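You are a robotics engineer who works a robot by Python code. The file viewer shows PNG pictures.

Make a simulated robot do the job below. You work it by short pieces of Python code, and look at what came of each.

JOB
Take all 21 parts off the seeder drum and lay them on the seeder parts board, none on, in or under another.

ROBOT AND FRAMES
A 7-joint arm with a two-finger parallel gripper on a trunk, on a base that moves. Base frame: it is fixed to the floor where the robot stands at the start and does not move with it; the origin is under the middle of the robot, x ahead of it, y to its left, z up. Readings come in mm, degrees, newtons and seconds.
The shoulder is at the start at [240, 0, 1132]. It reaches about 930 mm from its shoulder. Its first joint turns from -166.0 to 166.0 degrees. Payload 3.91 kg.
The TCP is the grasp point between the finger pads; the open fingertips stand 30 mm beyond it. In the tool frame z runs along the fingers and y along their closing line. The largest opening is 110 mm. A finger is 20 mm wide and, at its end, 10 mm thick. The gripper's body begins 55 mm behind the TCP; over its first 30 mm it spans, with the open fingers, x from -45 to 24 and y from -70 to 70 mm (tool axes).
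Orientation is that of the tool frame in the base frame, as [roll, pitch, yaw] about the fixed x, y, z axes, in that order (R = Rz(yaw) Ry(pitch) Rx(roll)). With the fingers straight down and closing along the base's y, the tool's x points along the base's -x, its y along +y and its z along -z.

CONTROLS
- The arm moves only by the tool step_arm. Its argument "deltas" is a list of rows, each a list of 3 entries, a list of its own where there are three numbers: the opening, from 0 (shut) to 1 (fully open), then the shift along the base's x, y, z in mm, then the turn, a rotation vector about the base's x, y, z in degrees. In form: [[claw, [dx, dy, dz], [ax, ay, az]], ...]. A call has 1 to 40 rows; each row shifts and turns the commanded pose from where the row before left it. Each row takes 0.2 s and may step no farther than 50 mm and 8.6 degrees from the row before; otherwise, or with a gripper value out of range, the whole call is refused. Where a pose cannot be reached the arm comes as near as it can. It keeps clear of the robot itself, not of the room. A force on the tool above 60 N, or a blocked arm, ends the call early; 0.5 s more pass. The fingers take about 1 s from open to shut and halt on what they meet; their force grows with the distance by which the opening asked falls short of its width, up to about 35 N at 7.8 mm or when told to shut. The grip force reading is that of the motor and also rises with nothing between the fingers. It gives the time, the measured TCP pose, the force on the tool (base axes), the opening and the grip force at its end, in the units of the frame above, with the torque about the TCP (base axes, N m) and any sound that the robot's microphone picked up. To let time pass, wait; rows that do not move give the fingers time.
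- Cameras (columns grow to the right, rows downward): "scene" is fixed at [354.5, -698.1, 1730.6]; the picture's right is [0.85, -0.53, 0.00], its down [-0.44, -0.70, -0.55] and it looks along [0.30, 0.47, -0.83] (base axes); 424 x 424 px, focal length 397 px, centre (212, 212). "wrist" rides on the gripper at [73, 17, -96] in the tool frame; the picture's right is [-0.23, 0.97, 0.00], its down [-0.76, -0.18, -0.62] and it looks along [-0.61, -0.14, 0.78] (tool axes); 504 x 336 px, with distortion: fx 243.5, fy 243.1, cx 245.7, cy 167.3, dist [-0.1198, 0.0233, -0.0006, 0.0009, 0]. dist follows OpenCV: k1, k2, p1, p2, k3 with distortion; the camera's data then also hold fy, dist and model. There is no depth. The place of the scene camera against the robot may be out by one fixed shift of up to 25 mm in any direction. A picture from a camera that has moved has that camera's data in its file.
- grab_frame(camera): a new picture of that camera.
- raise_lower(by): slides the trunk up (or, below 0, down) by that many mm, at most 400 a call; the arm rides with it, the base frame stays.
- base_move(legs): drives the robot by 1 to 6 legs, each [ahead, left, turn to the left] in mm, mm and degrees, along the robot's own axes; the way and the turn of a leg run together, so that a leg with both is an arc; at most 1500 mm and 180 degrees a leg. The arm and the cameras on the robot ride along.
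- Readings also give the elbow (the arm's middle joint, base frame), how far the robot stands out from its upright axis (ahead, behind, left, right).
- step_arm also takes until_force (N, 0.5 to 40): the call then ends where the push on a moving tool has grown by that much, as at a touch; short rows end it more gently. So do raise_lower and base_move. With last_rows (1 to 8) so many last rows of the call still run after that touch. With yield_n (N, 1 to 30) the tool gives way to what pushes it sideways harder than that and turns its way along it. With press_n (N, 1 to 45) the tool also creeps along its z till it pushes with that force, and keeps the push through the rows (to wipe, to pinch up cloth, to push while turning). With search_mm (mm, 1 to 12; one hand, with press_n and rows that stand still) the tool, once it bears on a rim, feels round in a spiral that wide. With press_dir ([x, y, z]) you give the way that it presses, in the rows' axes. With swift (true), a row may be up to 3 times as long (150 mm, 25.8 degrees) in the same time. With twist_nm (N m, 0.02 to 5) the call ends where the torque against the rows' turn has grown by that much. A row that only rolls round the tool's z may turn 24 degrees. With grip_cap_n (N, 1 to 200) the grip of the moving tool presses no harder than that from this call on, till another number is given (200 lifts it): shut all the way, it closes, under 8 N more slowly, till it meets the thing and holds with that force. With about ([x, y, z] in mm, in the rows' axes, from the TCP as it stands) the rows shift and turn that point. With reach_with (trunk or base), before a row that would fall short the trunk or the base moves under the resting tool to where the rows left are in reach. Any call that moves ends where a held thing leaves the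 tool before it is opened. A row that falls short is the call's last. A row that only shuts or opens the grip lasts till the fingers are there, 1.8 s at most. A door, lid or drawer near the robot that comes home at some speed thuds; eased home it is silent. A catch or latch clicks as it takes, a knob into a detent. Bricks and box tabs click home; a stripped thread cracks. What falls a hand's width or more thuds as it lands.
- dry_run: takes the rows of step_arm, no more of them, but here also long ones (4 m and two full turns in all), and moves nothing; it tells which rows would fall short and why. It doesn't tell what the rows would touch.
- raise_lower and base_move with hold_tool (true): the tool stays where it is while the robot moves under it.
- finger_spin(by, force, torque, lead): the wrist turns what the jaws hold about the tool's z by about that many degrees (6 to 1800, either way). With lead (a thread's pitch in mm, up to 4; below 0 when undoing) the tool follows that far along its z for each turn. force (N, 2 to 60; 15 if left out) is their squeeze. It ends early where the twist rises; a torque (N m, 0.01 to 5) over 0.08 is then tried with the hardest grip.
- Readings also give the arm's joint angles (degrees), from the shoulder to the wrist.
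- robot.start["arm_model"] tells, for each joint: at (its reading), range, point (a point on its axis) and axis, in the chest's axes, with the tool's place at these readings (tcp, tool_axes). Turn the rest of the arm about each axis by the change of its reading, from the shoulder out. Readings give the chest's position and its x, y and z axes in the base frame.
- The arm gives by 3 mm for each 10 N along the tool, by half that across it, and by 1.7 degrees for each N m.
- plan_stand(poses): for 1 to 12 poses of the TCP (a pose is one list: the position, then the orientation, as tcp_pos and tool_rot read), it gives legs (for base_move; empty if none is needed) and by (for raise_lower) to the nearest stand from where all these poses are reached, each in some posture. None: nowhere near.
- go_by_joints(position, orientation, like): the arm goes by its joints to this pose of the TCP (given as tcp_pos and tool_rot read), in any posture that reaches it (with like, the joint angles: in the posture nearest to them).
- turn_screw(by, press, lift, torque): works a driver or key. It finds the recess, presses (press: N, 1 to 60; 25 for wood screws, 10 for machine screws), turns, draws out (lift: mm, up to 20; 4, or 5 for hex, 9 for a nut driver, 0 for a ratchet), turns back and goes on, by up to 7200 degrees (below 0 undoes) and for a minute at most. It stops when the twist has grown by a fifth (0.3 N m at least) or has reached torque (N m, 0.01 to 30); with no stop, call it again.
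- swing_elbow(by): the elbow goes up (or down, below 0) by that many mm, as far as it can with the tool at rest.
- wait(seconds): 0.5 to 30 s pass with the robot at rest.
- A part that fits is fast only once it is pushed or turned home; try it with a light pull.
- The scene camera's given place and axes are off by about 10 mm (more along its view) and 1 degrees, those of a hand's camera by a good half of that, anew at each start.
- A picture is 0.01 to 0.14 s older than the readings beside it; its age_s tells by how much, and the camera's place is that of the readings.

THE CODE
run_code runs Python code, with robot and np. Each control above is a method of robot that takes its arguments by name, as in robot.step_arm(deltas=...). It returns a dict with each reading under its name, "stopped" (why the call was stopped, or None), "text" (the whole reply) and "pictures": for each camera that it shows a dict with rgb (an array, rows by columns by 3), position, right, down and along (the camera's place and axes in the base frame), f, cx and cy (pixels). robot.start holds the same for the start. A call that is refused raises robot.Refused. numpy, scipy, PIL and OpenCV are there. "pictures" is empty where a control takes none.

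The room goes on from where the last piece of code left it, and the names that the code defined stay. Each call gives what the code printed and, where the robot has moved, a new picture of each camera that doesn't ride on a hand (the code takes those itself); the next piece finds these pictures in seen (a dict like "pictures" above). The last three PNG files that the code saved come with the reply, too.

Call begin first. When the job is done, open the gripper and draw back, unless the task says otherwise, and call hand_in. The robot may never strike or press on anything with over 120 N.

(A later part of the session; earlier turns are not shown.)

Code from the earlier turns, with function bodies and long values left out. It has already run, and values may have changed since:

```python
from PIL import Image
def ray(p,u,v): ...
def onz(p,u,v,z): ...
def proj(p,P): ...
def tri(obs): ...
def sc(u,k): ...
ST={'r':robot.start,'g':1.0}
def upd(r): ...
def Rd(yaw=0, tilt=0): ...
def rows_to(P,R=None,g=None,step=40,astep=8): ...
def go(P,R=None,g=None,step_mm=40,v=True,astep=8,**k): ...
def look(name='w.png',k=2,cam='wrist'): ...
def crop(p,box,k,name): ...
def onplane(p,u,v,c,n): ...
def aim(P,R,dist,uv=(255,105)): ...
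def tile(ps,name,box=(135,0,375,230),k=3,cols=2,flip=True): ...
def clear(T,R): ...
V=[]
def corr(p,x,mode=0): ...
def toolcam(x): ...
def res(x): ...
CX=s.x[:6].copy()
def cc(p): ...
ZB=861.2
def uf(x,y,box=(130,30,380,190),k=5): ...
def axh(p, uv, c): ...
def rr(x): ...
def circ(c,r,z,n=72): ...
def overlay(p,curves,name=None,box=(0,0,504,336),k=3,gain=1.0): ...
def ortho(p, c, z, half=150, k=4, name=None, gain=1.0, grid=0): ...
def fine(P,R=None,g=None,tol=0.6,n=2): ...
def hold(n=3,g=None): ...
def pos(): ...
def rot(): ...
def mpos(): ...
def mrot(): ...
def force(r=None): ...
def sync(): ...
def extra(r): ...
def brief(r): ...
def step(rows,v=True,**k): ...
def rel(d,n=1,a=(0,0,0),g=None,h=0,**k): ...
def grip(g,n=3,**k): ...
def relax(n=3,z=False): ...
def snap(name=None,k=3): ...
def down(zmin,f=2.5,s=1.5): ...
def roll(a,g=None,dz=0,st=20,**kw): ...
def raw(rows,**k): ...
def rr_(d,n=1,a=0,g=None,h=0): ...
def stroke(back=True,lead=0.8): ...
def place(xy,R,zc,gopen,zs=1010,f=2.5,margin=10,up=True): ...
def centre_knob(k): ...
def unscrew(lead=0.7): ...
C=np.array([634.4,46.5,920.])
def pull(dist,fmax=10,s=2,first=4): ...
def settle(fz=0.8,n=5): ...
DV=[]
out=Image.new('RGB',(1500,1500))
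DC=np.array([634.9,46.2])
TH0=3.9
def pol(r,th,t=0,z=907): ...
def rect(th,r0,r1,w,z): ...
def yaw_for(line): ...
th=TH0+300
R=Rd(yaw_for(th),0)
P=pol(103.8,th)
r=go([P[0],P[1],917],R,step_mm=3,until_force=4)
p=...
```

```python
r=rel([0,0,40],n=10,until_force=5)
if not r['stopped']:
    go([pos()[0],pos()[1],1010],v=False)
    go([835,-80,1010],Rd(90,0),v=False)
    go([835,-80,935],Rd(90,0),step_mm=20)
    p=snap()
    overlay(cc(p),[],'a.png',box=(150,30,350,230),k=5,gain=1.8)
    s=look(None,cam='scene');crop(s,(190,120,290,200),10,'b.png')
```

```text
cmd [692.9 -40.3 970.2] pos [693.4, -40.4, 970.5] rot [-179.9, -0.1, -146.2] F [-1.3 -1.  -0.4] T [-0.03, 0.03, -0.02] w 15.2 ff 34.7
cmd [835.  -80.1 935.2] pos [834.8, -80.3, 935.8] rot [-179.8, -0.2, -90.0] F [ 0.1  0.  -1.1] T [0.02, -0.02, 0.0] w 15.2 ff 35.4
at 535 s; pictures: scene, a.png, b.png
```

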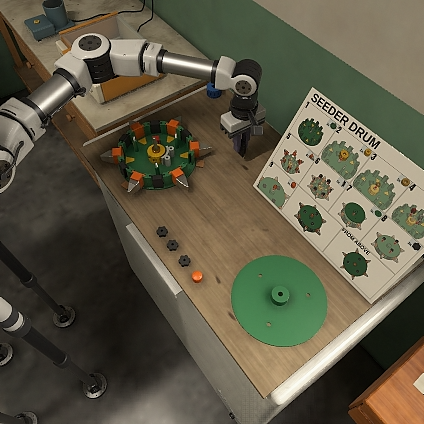

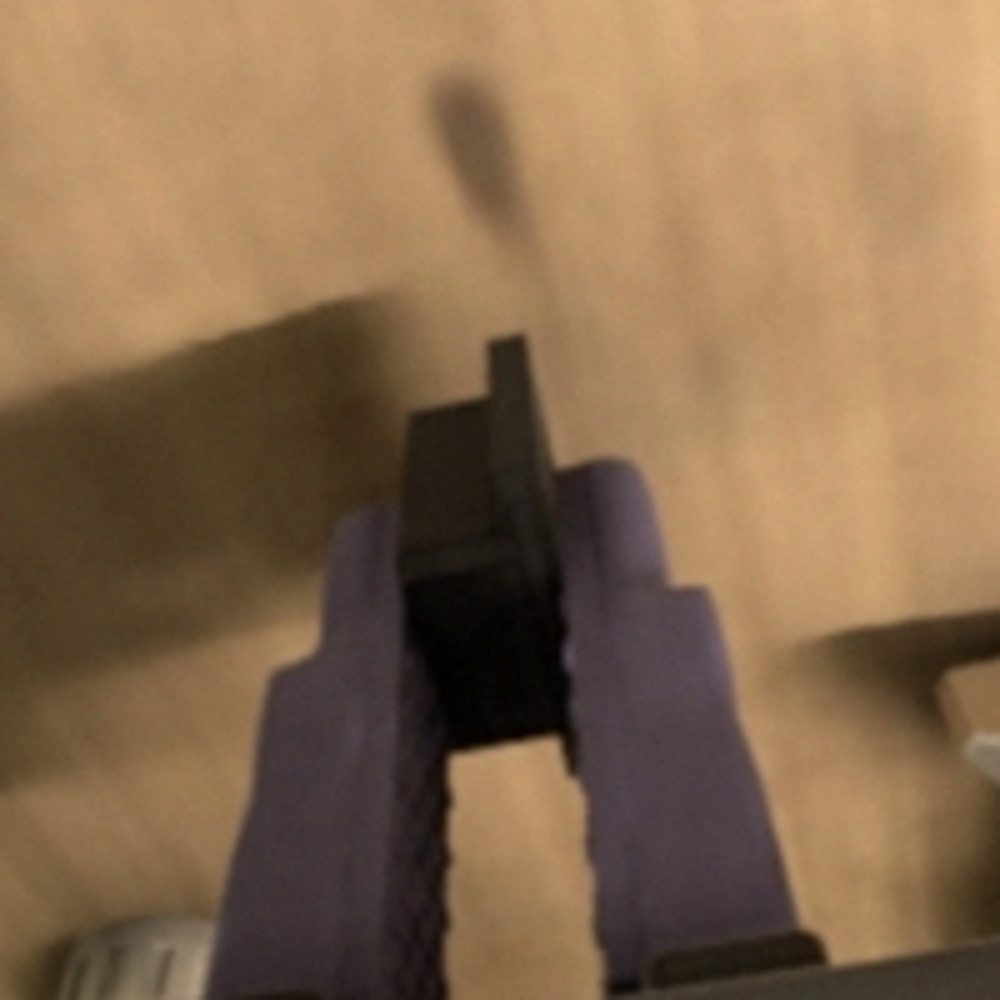

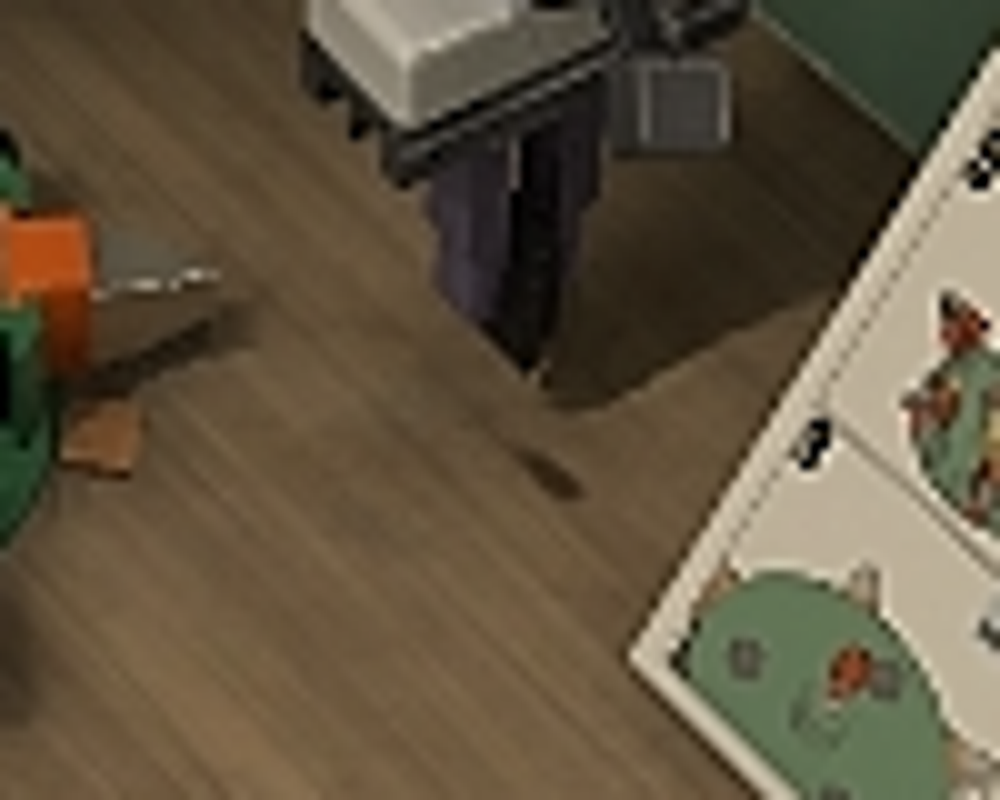

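```python
tc=toolcam(CX)
def px(x,y,box=(150,30),k=5): return box[0]+(x+.5)/k-.5,box[1]+(y+.5)/k-.5
for n,q,x in [('block bottom',(410,412),13),('block bottom in',(490,397),13),('block top',(402,582),13),('block top far',(446,750),-13),('plate bottom',(490,340),19.5),('plate bottom2',(525,335),19.5),('plate top',(520,530),19.5)]:
    print(n,onplane(tc,*px(*q),np.array([x,0,0.]),np.array([1.,0,0])))
r=down(903,f=2.5);step(hold(3))
p=snap();overlay(cc(p),[],'a.png',box=(150,30,350,230),k=5,gain=1.8)
```

```text
block bottom [13.   -8.47 46.08]
block bottom in [13.    1.84 45.44]
block top [13.   -7.88  7.53]
block top far [-13.    -9.78  10.94]
plate bottom [19.5   3.32 47.5 ]
plate bottom2 [19.5   7.67 46.7 ]
plate top [19.5   5.39  2.22]
cmd [836.7 -80.  908.1] pos [836.7, -80.0, 908.1] rot [-179.9, -0.2, -90.0] F [-0.4  0.6 -0.2] T [-0.03, -0.03, -0.01] w 15.2 ff 34.6 stopped in row 20: the force on the tool changed by as much as was asked; the commanded pose now lies on the row's line, as far along as the tool got
cmd [836.7 -80.  908.1] pos [836.8, -80.0, 908.1] rot [-179.9, -0.2, -90.0] F [-0.1 -0.1  0.5] T [0.01, 0.04, 0.0] w 15.2 ff 35.6
at 541 s; pictures: scene, a.png
```

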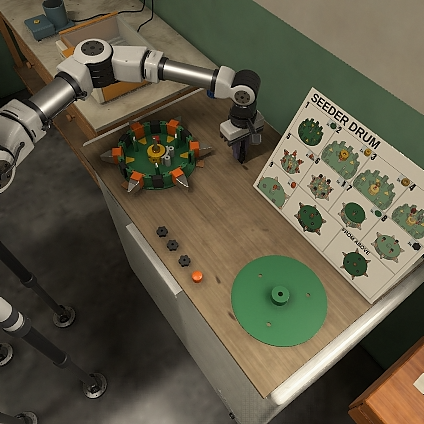

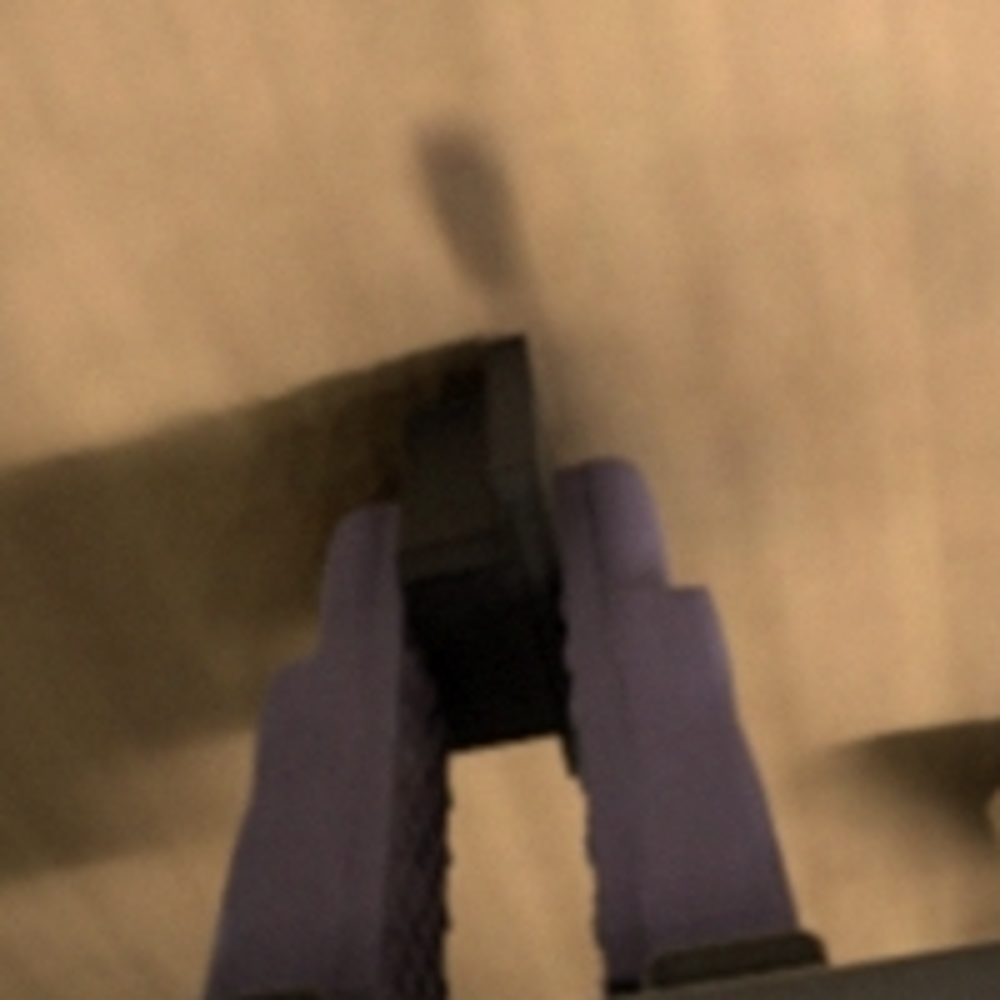

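```python
def release(w0,w1,slow=True):
    if slow:
        raw(hold(3,(w0+3.5)/110)+hold(2,(w0+7)/110))
    raw(hold(3,w1/110))
release(15.2,30)
p0=snap()
rel([0,0,50],n=6,v=False);go([835,-80,1010],v=False)
p=snap()
tile([p0,p],'a.png',box=(150,30,350,230),k=3,flip=False)
```

```text
at 547 s; pictures: scene, a.png
```

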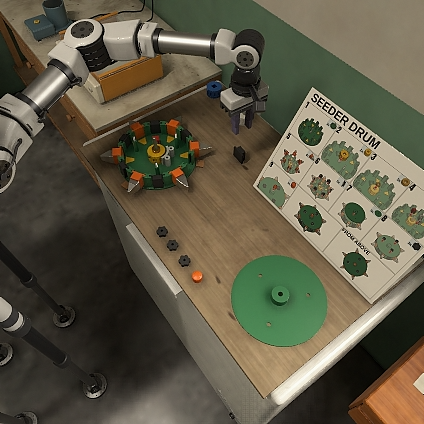

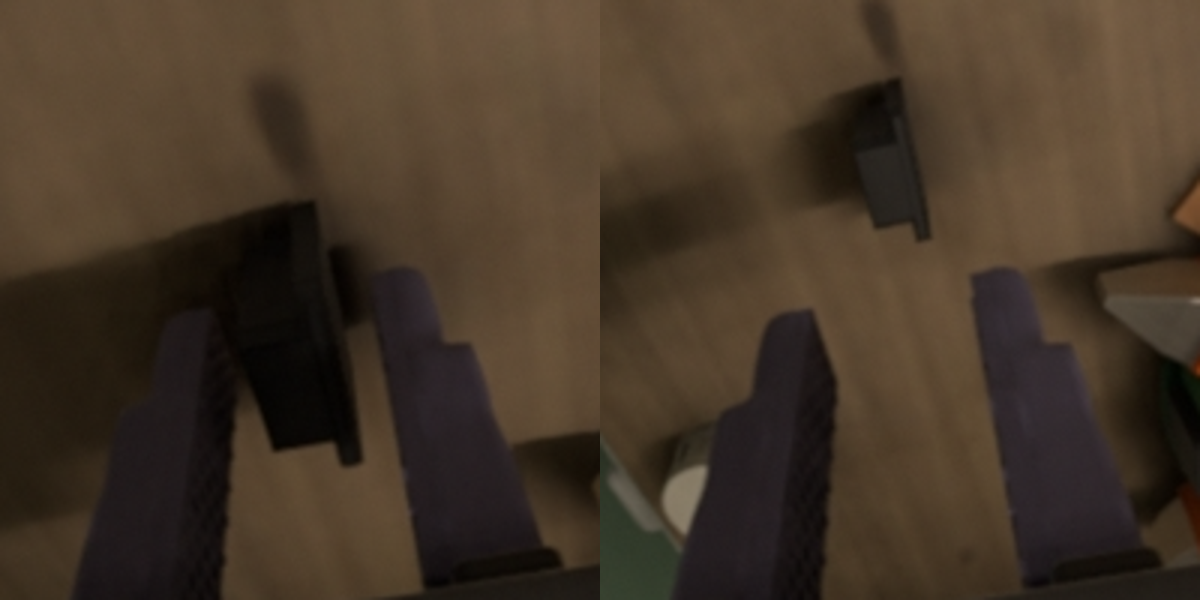

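```python
def need(r):
    if r['stopped']: raise RuntimeError(r['stopped'])
    return r
def blank(dth,xy):
    th=TH0+dth;R=Rd(yaw_for(th),0);P=pol(103.6,th)
    need(go([P[0],P[1],1010],R,g=27/110,v=False))
    need(go([P[0],P[1],947],R,step_mm=20,v=False))
    p=snap()
    ims=[overlay(cc(p),[rect(th,96.3,99.3,39,907),rect(th,99.3,111.4,26,907)],box=(150,30,350,230),k=2,gain=1.8)]
    need(go([P[0],P[1],917],R,step_mm=3,until_force=4,v=False))
    grip(0,3,v=False);r=grip(0,4);relax()
    assert 14<r['width']<17
    zg=mpos()[2]
    assert pull(6,10,first=2)
    need(rel([0,0,46],n=12,until_force=5))
    need(go([pos()[0],pos()[1],1010],v=False))
    ims.append(overlay(cc(snap()),[],box=(150,30,350,230),k=2,gain=1.8))
    assert ST['r']['width']>13
    place(xy,Rd(90,0),908.5,None)
    release(15.2,30)
    rel([0,0,50],n=6,v=False);go([xy[0],xy[1],1010],v=False)
    ims.append(overlay(cc(snap()),[],box=(150,30,350,230),k=2,gain=1.8))
    return ims
def sheet(ims,name,cols=3):
    w,h=ims[0].size;out=Image.new('RGB',(w*cols,h*((len(ims)+cols-1)//cols)))
    for i,im in enumerate(ims): out.paste(im,((i%cols)*w,(i//cols)*h))
    out.save(name)
ims=blank(0,(835,-22));sheet(ims,'a.png')
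ims+=blank(60,(835,36));sheet(ims,'a.png')
```

```text
cmd [737.2  53.6 917.8] pos [736.5, 53.8, 918.3] rot [179.9, -0.2, -85.9] F [ 0.6 -0.1 -0.1] T [-0.01, 0.03, -0.03] w 15.3 ff 35.2
1.0 [738.2  54.2 919. ] [ 0.24 -0.21  0.2 ] [0.03, -0.05, -0.01] 15.3
2.0 [737.7  53.1 918.9] [-0.05 -0.18 -0.75] [-0.01, -0.03, 0.0] 15.3
4.0 [736.8  52.7 920.6] [-0.25  0.12 -0.13] [0.0, 0.02, -0.02] 15.3
6.0 [737.6  53.8 923.2] [-0.22  0.02 -0.1 ] [-0.05, -0.02, 0.01] 15.3
cmd [737.4  53.4 969.9] pos [737.9, 53.1, 970.3] rot [179.9, -0.1, -85.9] F [-0.4 -0.1  0.1] T [-0.02, -0.03, 0.03] w 15.3 ff 34.7
cmd [835.6 -22.7 910.6] pos [835.6, -22.7, 910.6] rot [179.9, 0.2, -90.3] F [ 0.4 -0.1  1.5] T [0.0, -0.04, 0.0] w 15.3 ff 35.6 stopped in row 8: the force on the tool changed by as much as was asked; the commanded pose now lies on the row's line, as far along as the tool got
cmd [835.6 -22.7 910.6] pos [835.6, -22.7, 910.6] rot [179.9, 0.2, -90.3] F [0.1 0.2 0. ] T [0.03, 0.0, 0.0] w 15.3 ff 35.1
cmd [680.6 139.2 916.7] pos [680.3, 138.9, 915.8] rot [180.0, -0.1, -26.2] F [-1.2 -2.4  0.3] T [-0.02, 0.0, -0.03] w 15.3 ff 34.8
cmd [680.4 138.9 916.4] pos [680.2, 138.8, 915.8] rot [-179.9, -0.1, -26.1] F [-0.6 -0.7  0.3] T [0.0, 0.01, 0.0] w 15.3 ff 34.7
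1.0 [681.  139.8 918.4] [-0.29 -0.3  -0.12] [-0.01, -0.03, 0.02] 15.3
2.0 [682.2 140.9 918. ] [-0.05 -0.12 -0.14] [0.01, 0.03, 0.02] 15.3
4.0 [680.3 139.9 920.6] [0.12 0.11 0.05] [-0.01, -0.01, 0.01] 15.3
6.0 [680.  139.  921.8] [ 0.09  0.16 -0.07] [0.0, -0.01, -0.01] 15.3
cmd [680.6 139.1 968.3] pos [681.2, 139.6, 967.7] rot [-179.9, 0.0, -26.1] F [-0.5  0.9 -0.1] T [0.01, -0.02, -0.02] w 15.3 ff 35.2
cmd [835.6  35.3 907.6] pos [835.6, 35.3, 907.6] rot [179.9, -0.1, -90.0] F [0.7 0.3 0.3] T [-0.03, -0.01, 0.0] w 15.3 ff 35.0 stopped in row 9: the force on the tool changed by as much as was asked; the commanded pose now lies on the row's line, as far along as the tool got
cmd [835.6  35.3 907.6] pos [835.7, 35.3, 907.6] rot [179.9, -0.2, -90.0] F [-0.2 -0.1  0.4] T [-0.02, 0.05, 0.0] w 15.3 ff 35.3
at 604 s; pictures: scene, a.png
```

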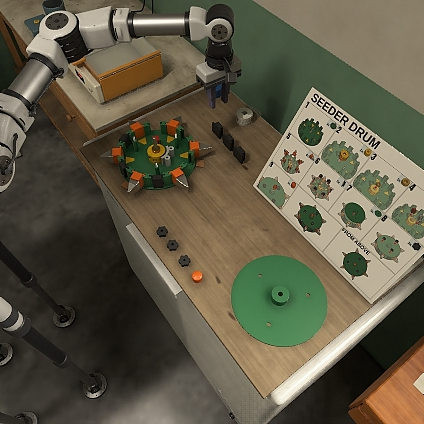

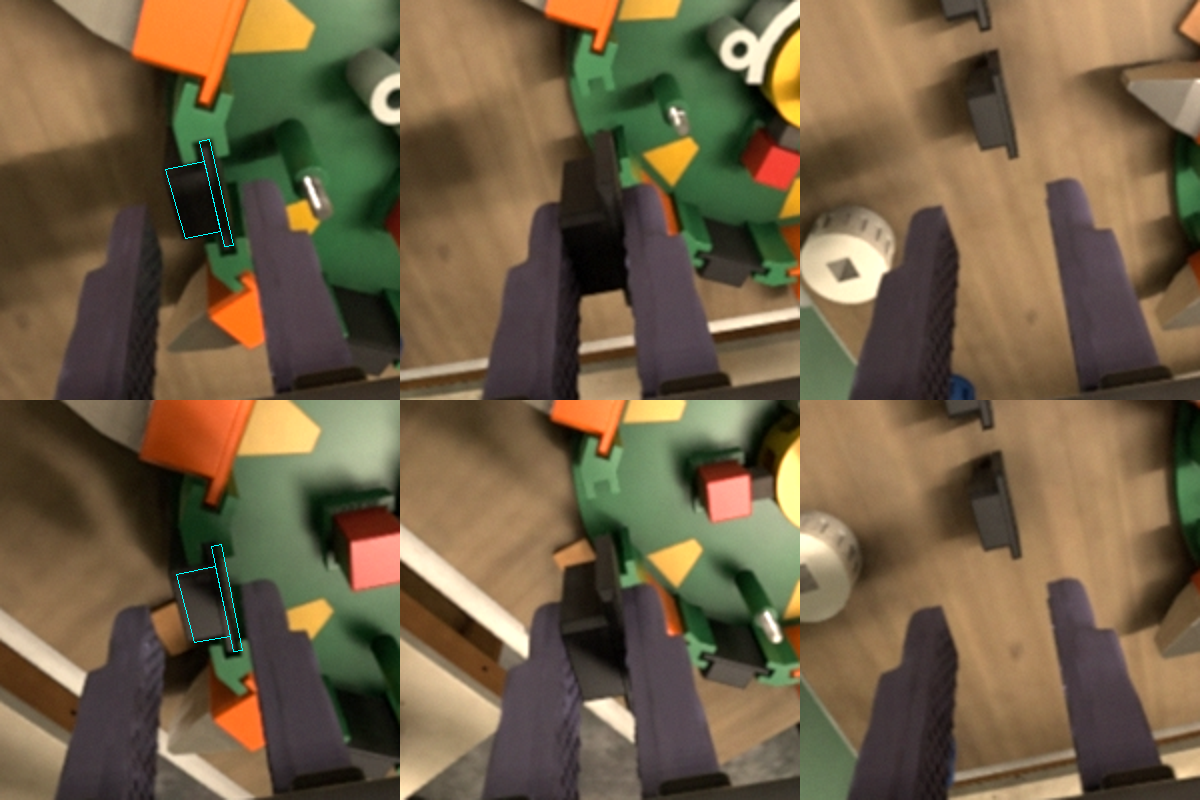

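```python
ims=blank(120,(835,94));sheet(ims,'a.png')
ims+=blank(180,(835,152));sheet(ims,'a.png')
go([830,100,1070],Rd(0,0),g=1,v=False)
p=snap();ortho(cc(p),[870,80],ZB,half=170,k=3,grid=20,gain=1.3,name='b.png')
```

```text
cmd [577.4 131.9 916.9] pos [577.6, 131.7, 916.8] rot [-179.8, 0.0, -146.2] F [-0.8  0.6  0.2] T [0.02, -0.02, -0.02] w 15.4 ff 34.6
1.0 [577.6 131.6 918.6] [-0.22  0.5   0.12] [0.04, -0.02, -0.01] 15.4
2.0 [578.1 132.7 920.1] [-0.34  0.18  0.43] [0.04, 0.03, -0.03] 15.4
4.0 [577.5 132.9 921.3] [0.34 0.37 0.36] [-0.03, -0.03, -0.01] 15.4
6.0 [578.  132.2 922.7] [-0.08  0.17 -0.26] [0.02, 0.03, 0.02] 15.4
cmd [577.5 132.2 968.7] pos [577.7, 133.1, 968.2] rot [-179.7, 0.0, -146.2] F [-0.6  0.3 -0.5] T [0.0, 0.0, 0.01] w 15.4 ff 35.0
cmd [835.2  93.2 908.6] pos [835.2, 93.2, 908.6] rot [-179.9, 0.1, -89.8] F [-0.2  0.4 -0.2] T [0.0, 0.0, 0.02] w 15.4 ff 34.8 stopped in row 8: the force on the tool changed by as much as was asked; the commanded pose now lies on the row's line, as far along as the tool got
cmd [835.2  93.2 908.6] pos [835.2, 93.2, 908.6] rot [-179.9, 0.1, -89.8] F [-0.   0.   0.1] T [0.0, 0.03, 0.03] w 15.4 ff 35.1
cmd [532.   38.8 917.5] pos [532.3, 38.6, 917.8] rot [179.8, 0.2, -86.4] F [-1.5 -0.2  0.3] T [0.0, 0.04, 0.04] w 15.7 ff 34.7
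cmd [532.   38.8 917.5] pos [532.3, 38.6, 917.8] rot [179.8, 0.2, -86.4] F [-1.4 -0.2 -0. ] T [-0.03, 0.0, -0.02] w 15.7 ff 35.3
cmd [531.8  38.7 917.5] pos [530.5, 37.7, 918.0] rot [-179.9, 0.2, -86.4] F [ 1.1 -0.9  2.7] T [-0.06, -0.06, -0.02] w 15.7 ff 35.1
cmd [531.6  38.4 917.7] pos [530.6, 37.7, 918.0] rot [179.8, 0.2, -86.4] F [ 0.2 -0.2  0.3] T [0.0, -0.01, -0.03] w 15.7 ff 35.1
1.0 [532.4  38.5 920. ] [ 0.01  0.17 -0.11] [0.0, 0.0, 0.0] 15.7
2.0 [532.4  38.5 920. ] [ 0.08 -0.18 -0.16] [0.0, 0.02, -0.01] 15.7
4.0 [531.3  39.2 921.3] [-0.1   0.    0.05] [0.0, -0.02, -0.01] 15.7
6.0 [532.4  38.6 923.6] [-0.13 -0.22 -0.27] [-0.01, -0.01, 0.02] 15.7
cmd [531.6  38.6 969.4] pos [531.6, 39.3, 968.8] rot [179.8, 0.2, -86.2] F [ 0.3  0.4 -0.5] T [0.01, 0.04, 0.04] w 15.7 ff 35.0
cmd [834.4 151.3 908.9] pos [834.4, 151.3, 908.9] rot [180.0, -0.2, -89.8] F [-0.1 -0.8 -0.3] T [-0.01, -0.01, -0.01] w 15.7 ff 35.1 stopped in row 8: the force on the tool changed by as much as was asked; the commanded pose now lies on the row's line, as far along as the tool got
cmd [834.4 151.3 908.9] pos [834.4, 151.3, 908.9] rot [180.0, -0.2, -89.8] F [ 0.2 -0.1  0.7] T [0.04, 0.01, 0.0] w 15.7 ff 35.2
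at 668 s; pictures: scene, a.png, b.png
```

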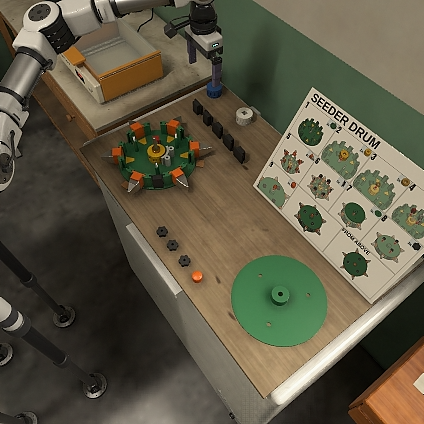

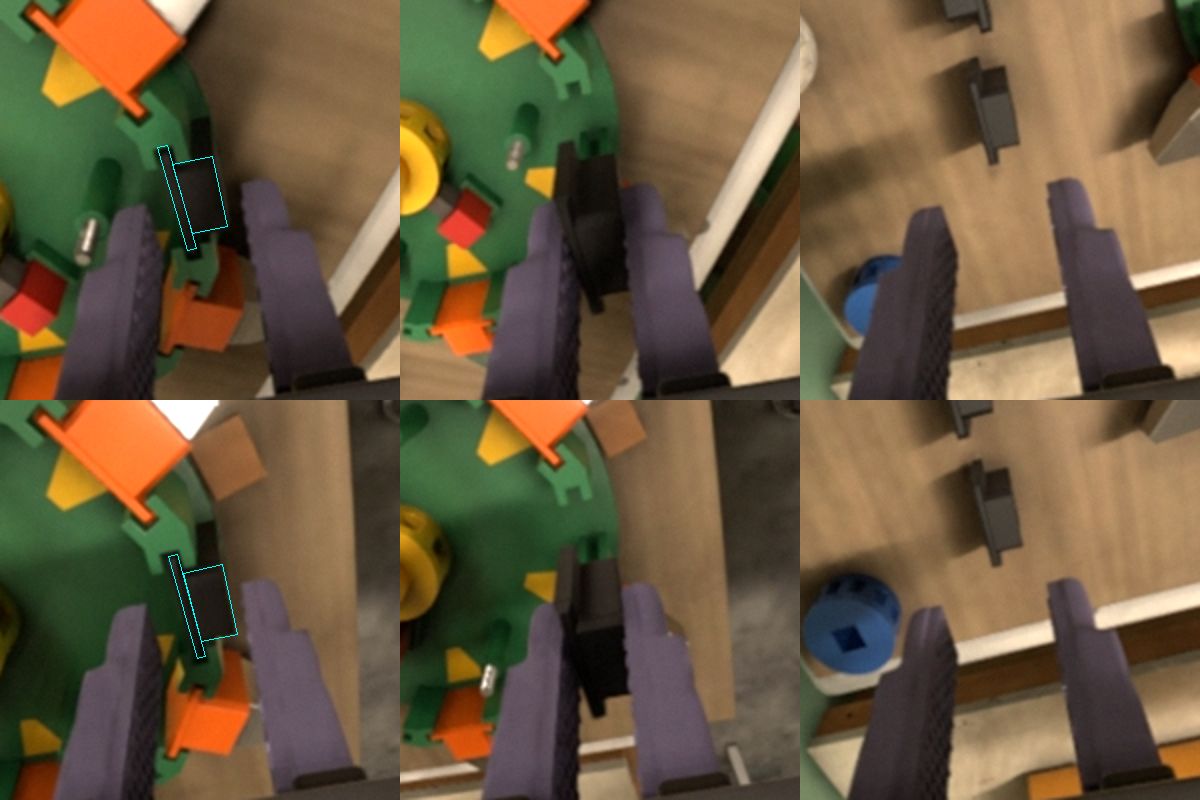

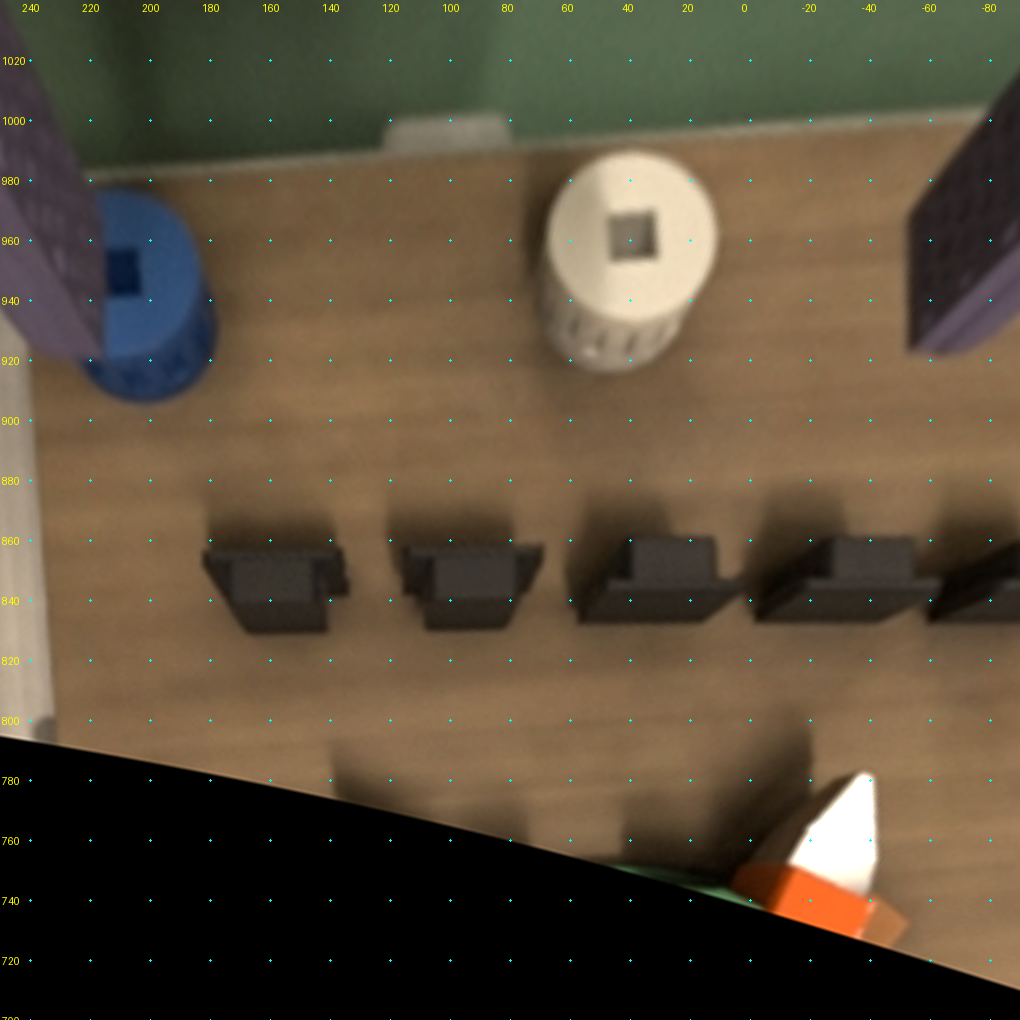

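```python
ims=blank(240,(775,-125));sheet(ims,'a.png')
th=TH0+270;R=Rd(th-180,0);P=pol(120,th)
go([P[0],P[1],1010],R,g=42/110,v=False)
go([P[0],P[1],955],R,step_mm=20)
p=snap()
overlay(cc(p),[rect(th,96.3,99.3,39,907),rect(th,99.3,120,26,907)],'b.png',box=(130,10,370,220),k=5,gain=1.2)
Image.fromarray(V[8]['rgb']).size
```

```text
cmd [589.6 -46.9 917.4] pos [589.5, -47.6, 918.2] rot [-179.9, -0.2, -26.4] F [-1.2 -3.  -0. ] T [-0.02, 0.01, -0.02] w 15.2 ff 35.1
cmd [589.4 -47.2 917.4] pos [589.5, -47.6, 918.2] rot [-179.9, -0.2, -26.4] F [-1.1 -3.2  0.1] T [-0.05, 0.01, -0.02] w 15.2 ff 35.1
cmd [589.3 -47.7 917.4] pos [589.5, -47.6, 918.2] rot [-179.9, -0.1, -26.4] F [-1.5 -2.4 -0.2] T [-0.04, 0.05, -0.04] w 15.2 ff 35.1
cmd [589.2 -47.9 917.6] pos [589.4, -47.7, 918.1] rot [-179.8, -0.3, -26.2] F [-0.3 -0.4  0.2] T [-0.06, -0.01, -0.04] w 15.2 ff 35.1
1.0 [589.7 -47.4 918.4] [-0.22 -0.33  0.24] [-0.02, -0.01, 0.02] 15.2
2.0 [589.7 -46.  918.8] [-0.03 -0.08 -0.36] [-0.01, 0.0, 0.0] 15.2
4.0 [591.  -46.8 921.6] [-0.3  -0.17 -0.27] [0.01, 0.0, -0.02] 15.2
6.0 [589.4 -46.2 924.2] [0.03 0.06 0.22] [-0.01, 0.03, -0.03] 15.2
cmd [589.2 -47.6 969.8] pos [589.2, -46.7, 970.4] rot [-179.8, -0.3, -26.2] F [ 0.1 -0.2  0.6] T [0.01, -0.02, 0.03] w 15.2 ff 35.2
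cmd [ 774.1 -125.2  910.2] pos [774.1, -125.2, 910.2] rot [-179.9, 0.1, -89.8] F [-0.4  0.9  0.2] T [0.01, 0.0, -0.01] w 15.2 ff 34.8 stopped in row 8: the force on the tool changed by as much as was asked; the commanded pose now lies on the row's line, as far along as the tool got
cmd [ 774.1 -125.2  910.2] pos [774.1, -125.2, 910.2] rot [-179.9, 0.1, -89.9] F [-0.3  0.   0.1] T [-0.02, 0.01, 0.04] w 15.2 ff 34.5
cmd [643.3 -73.5 955. ] pos [643.9, -73.5, 955.2] rot [179.8, 0.1, -86.1] F [ 0.2 -0.1 -0.5] T [0.03, -0.04, 0.0] w 42.3 ff 0.1
at 705 s; pictures: scene, a.png, b.png
```

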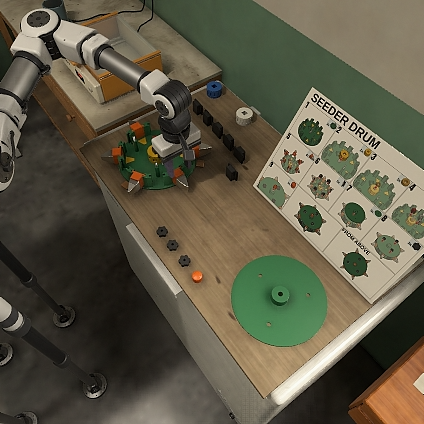

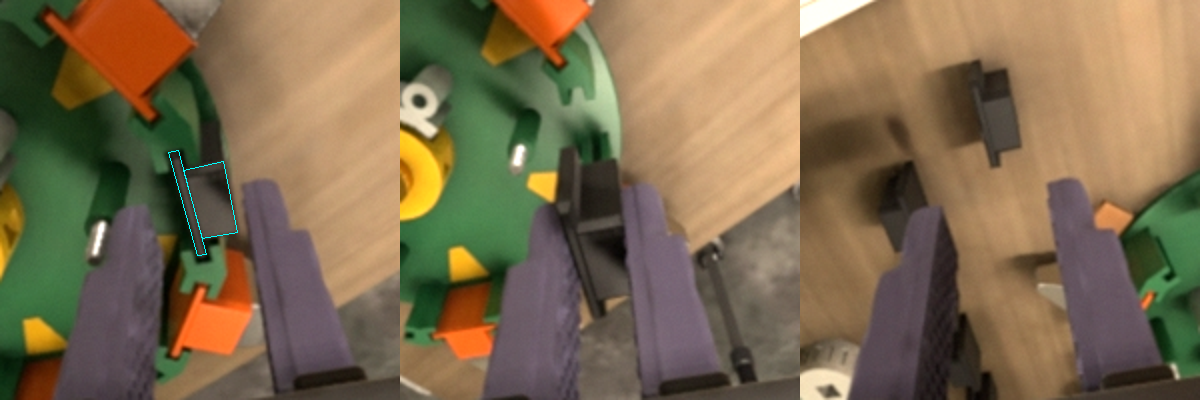

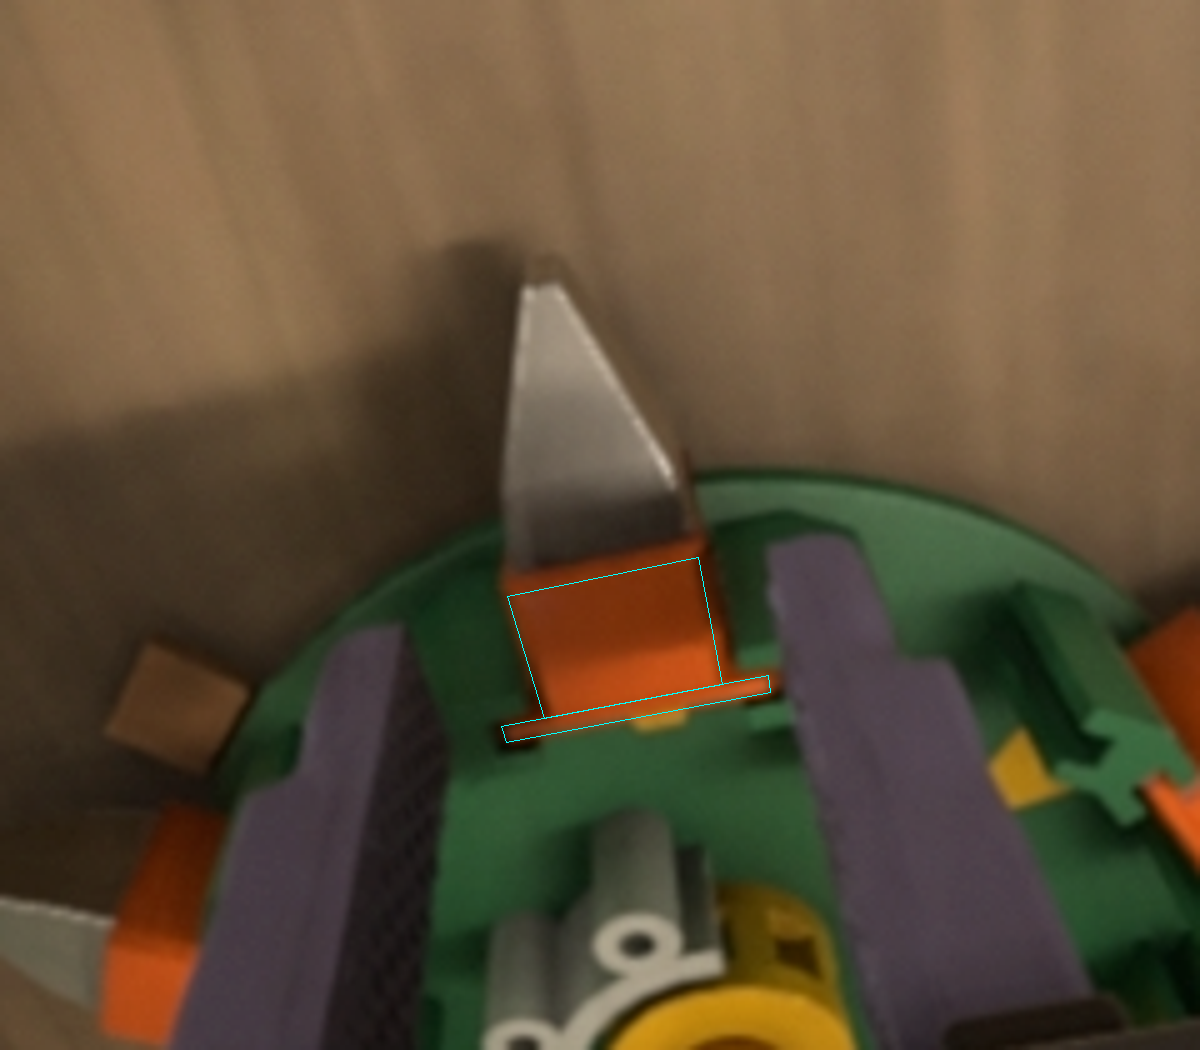

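```python
P=pol(119.5,th)
need(go([P[0],P[1],915],R,g=38/110,step_mm=3,until_force=4))
grip(0,3,v=False);r=grip(0,4);relax()
p0=snap()
ok=pull(8,12,first=2);print(ok)
if ok:
    need(rel([0,0,44],n=12,until_force=5))
    go([pos()[0],pos()[1],1010],v=False)
p=snap()
tile([p0,p],'a.png',box=(150,10,350,230),k=3,flip=False)
```

```text
cmd [643.2 -73.  915.1] pos [643.8, -73.0, 915.3] rot [179.8, 0.1, -86.1] F [-0.5 -0.4  0.1] T [-0.02, -0.03, -0.01] w 38.5 ff 0.1
cmd [643.1 -73.5 914.3] pos [643.1, -74.2, 913.3] rot [179.8, 0.0, -86.1] F [-2.4 -0.1  0. ] T [-0.06, 0.04, 0.01] w 26.6 ff 34.5
cmd [642.9 -73.7 914. ] pos [643.1, -74.2, 913.3] rot [179.8, 0.0, -86.0] F [-2.4 -0.2 -0.3] T [-0.07, 0.01, -0.02] w 26.6 ff 34.9
cmd [642.7 -73.9 913.9] pos [643.1, -74.2, 913.3] rot [179.8, 0.0, -86.0] F [-2.   0.1  0.2] T [-0.01, 0.0, -0.01] w 26.6 ff 35.2
cmd [642.6 -73.9 913.7] pos [643.1, -74.2, 913.2] rot [179.8, 0.1, -86.1] F [-1.  0. -0.] T [-0.01, -0.02, -0.01] w 26.6 ff 34.6
1.0 [643.  -73.8 915.3] [ 0.15 -0.08  0.32] [-0.07, 0.05, 0.0] 26.6
2.0 [642.3 -73.6 915.6] [-0.19 -0.02 -0.22] [-0.04, -0.02, 0.01] 26.6
4.0 [643.4 -73.4 918.4] [ 0.04  0.15 -0.56] [-0.01, 0.0, -0.01] 26.6
6.0 [642.1 -73.8 920.1] [-0.54  0.55 -0.09] [-0.01, -0.01, 0.02] 26.6
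8.0 [641.8 -74.3 923.5] [-0.5   0.26 -0.18] [-0.01, 0.0, 0.03] 26.6
True
cmd [642.5 -73.8 966.1] pos [642.0, -73.5, 967.2] rot [179.8, 0.1, -86.0] F [ 0.6 -0.1  0. ] T [0.05, 0.0, -0.03] w 26.6 ff 34.9
at 723 s; pictures: scene, a.png
```

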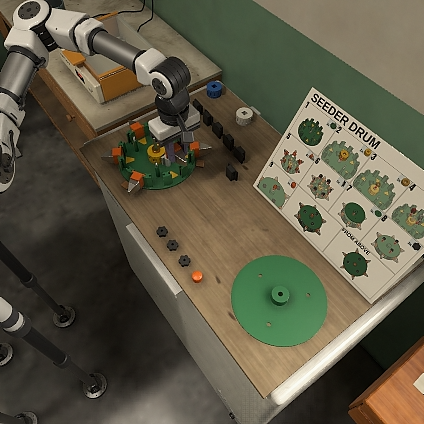

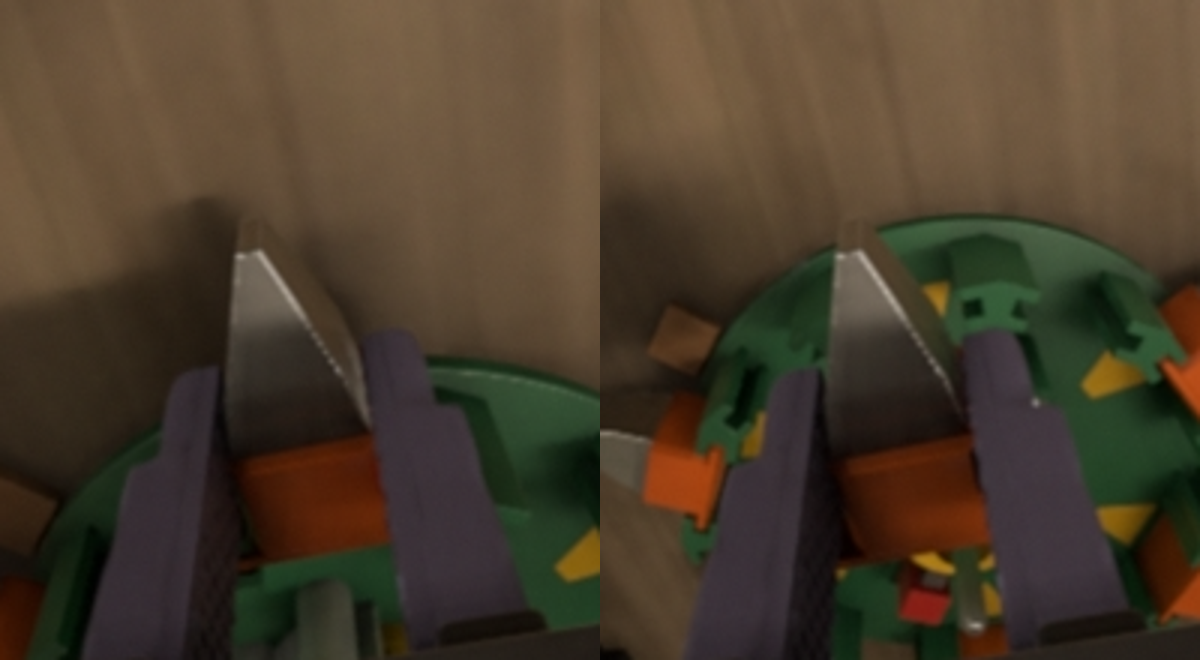

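```python
place((700,-315),Rd(0,0),906,None)
p0=snap()
release(26.6,42)
p1=snap()
rel([0,0,50],n=6,v=False);go([700,-315,1010],v=False)
p=snap()
tile([p0,p1,p],'a.png',box=(150,10,350,230),k=2,cols=3,flip=False)
s=look(None,cam='scene');crop(s,(170,170,290,290),8,'b.png')
```

```text
cmd [ 699.5 -314.6  905.9] pos [699.5, -314.6, 905.9] rot [-179.8, 0.2, 179.9] F [-0.1  0.1 -0.1] T [-0.02, 0.0, 0.02] w 26.6 ff 35.0 stopped in row 9: the force on the tool changed by as much as was asked; the commanded pose now lies on the row's line, as far along as the tool got
cmd [ 699.5 -314.6  905.9] pos [699.5, -314.5, 905.9] rot [-179.8, 0.2, 179.9] F [ 0.2 -0.5  0.2] T [0.0, 0.0, 0.0] w 26.6 ff 35.1
at 737 s; pictures: scene, a.png, b.png
```

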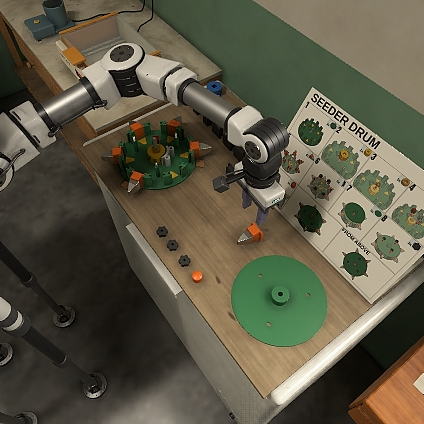

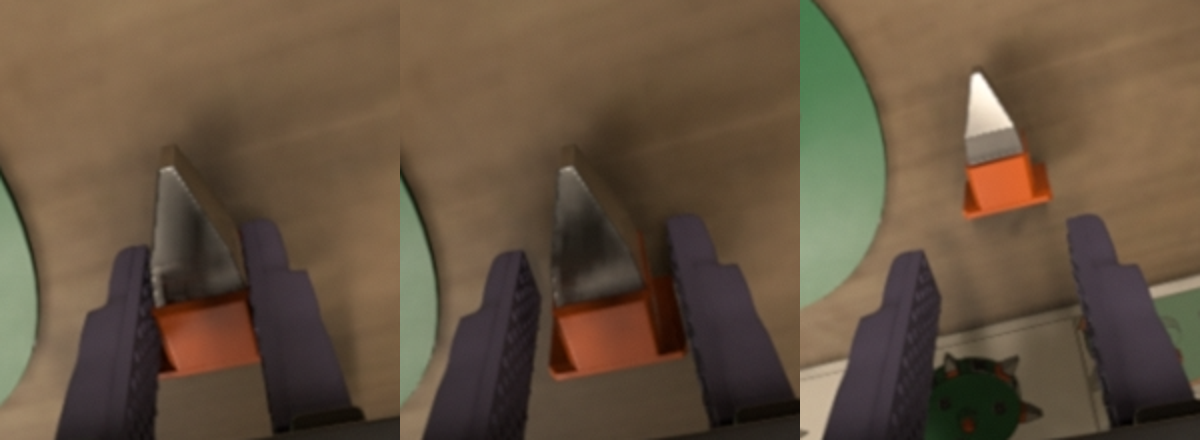

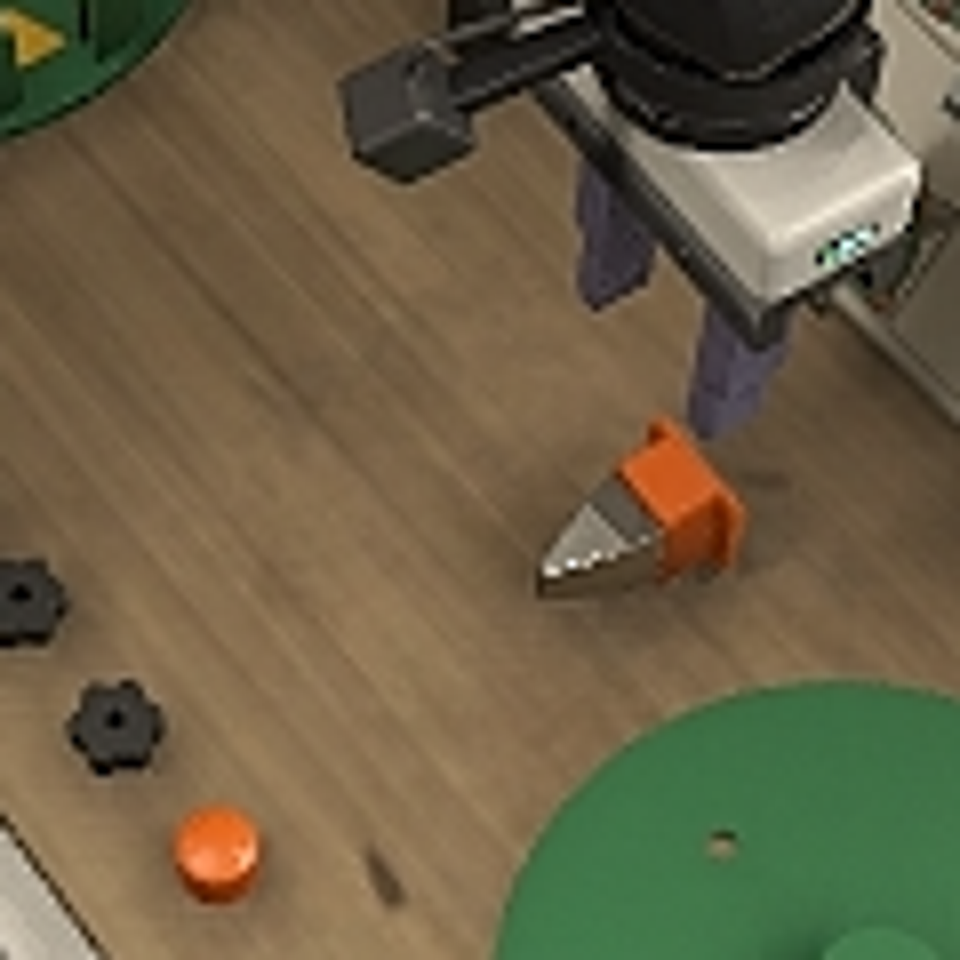

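```python
def beak(dth,xy):
    th=TH0+dth;inside=th<180
    R=Rd(th if inside else th-180,0);P=pol(119.5,th)
    need(go([P[0],P[1],1010],R,g=38/110,v=False))
    need(go([P[0],P[1],950],R,step_mm=20,v=False))
    p=snap();bx=(150,10,350,210)
    ims=[overlay(cc(p),[rect(th,96.3,99.3,39,907),rect(th,99.3,121,26.5,907)],box=bx,k=2,gain=1.3)]
    need(go([P[0],P[1],915],R,step_mm=3,until_force=4,v=False))
    grip(0,3,v=False);r=grip(0,4);relax(2)
    assert 25<r['width']<28.5
    assert pull(6,10,first=2)
    need(rel([0,0,46],n=12,until_force=5))
    need(go([pos()[0],pos()[1],1010],v=False))
    ims.append(overlay(cc(snap()),[],box=bx,k=2,gain=1.3))
    assert ST['r']['width']>24
    place(xy,Rd(179 if inside else 0,0),906.5,None)
    release(26.6,42)
    rel([0,0,50],n=6,v=False);go([xy[0],xy[1],1010],v=False)
    ims.append(overlay(cc(snap()),[],box=bx,k=2,gain=1.3))
    return ims
ims=beak(210,(615,-315));sheet(ims,'a.png')
ims+=beak(330,(700,-245));sheet(ims,'a.png')
```

```text
cmd [536.2 -19.9 914.8] pos [536.6, -19.4, 914.6] rot [-179.9, -0.3, -146.0] F [-0.6  1.  -0. ] T [0.02, 0.02, -0.03] w 26.7 ff 34.5
1.0 [536.6 -19.4 914.6] [-0.83  1.27  0.02] [0.02, 0.02, 0.04] 26.7
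2.0 [536.2 -20.2 917.9] [-0.42  0.1   0.26] [0.0, 0.04, -0.01] 26.7
4.0 [536.6 -19.8 918. ] [-0.05  0.08 -0.33] [0.01, -0.01, -0.02] 26.7
6.0 [536.4 -20.5 921.5] [-2.06  1.04 -1.14] [0.02, 0.13, 0.0] 26.7
cmd [535.9 -19.5 967. ] pos [535.8, -19.2, 967.6] rot [-179.7, -0.2, -146.1] F [-0.8  0.5 -0.6] T [-0.01, 0.04, -0.01] w 26.7 ff 34.7
cmd [ 614.8 -314.9  907.9] pos [614.8, -314.9, 907.9] rot [179.6, 0.0, 179.7] F [ 0.  -0.1 -0.2] T [-0.01, -0.03, 0.03] w 26.7 ff 35.2 stopped in row 8: the force on the tool changed by as much as was asked; the commanded pose now lies on the row's line, as far along as the tool got
cmd [ 615.1 -315.1  907.6] pos [616.0, -315.6, 906.8] rot [179.7, 0.1, 179.6] F [-0.1 -0.2  0.4] T [-0.01, -0.02, 0.04] w 26.7 ff 34.9
cmd [742.7  -6.8 914.9] pos [743.1, -7.2, 914.8] rot [-179.9, 0.0, -26.1] F [-0.3 -0.4  0.1] T [0.04, -0.01, 0.0] w 26.8 ff 34.5
1.0 [743.5  -7.1 914.9] [ 0.58 -0.04 -0.18] [0.0, -0.01, -0.01] 26.8
2.0 [742.6  -7.7 917.5] [-0.41  0.03  0.31] [0.04, -0.03, 0.01] 26.8
4.0 [743.4  -9.3 919.6] [-0.09 -0.05 -0.28] [0.01, -0.05, -0.02] 26.8
6.0 [742.6  -7.1 921.3] [-0.26 -0.11 -0.14] [0.04, -0.02, -0.01] 26.8
cmd [742.7  -6.6 967. ] pos [742.8, -5.9, 967.3] rot [-179.9, 0.0, -26.1] F [0.3 0.3 0.3] T [0.0, 0.0, 0.02] w 26.8 ff 34.9
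cmd [ 701.8 -244.5  907. ] pos [701.8, -244.5, 907.0] rot [180.0, 0.1, -179.8] F [-0.7 -0.4  1.4] T [-0.01, -0.01, -0.01] w 26.8 ff 34.5 stopped in row 8: the force on the tool changed by as much as was asked; the commanded pose now lies on the row's line, as far along as the tool got
cmd [ 701.8 -244.5  907. ] pos [701.7, -244.5, 907.0] rot [180.0, 0.1, -179.8] F [0.  0.1 0.2] T [0.0, 0.01, -0.04] w 26.8 ff 34.8
at 800 s; pictures: scene, a.png
```

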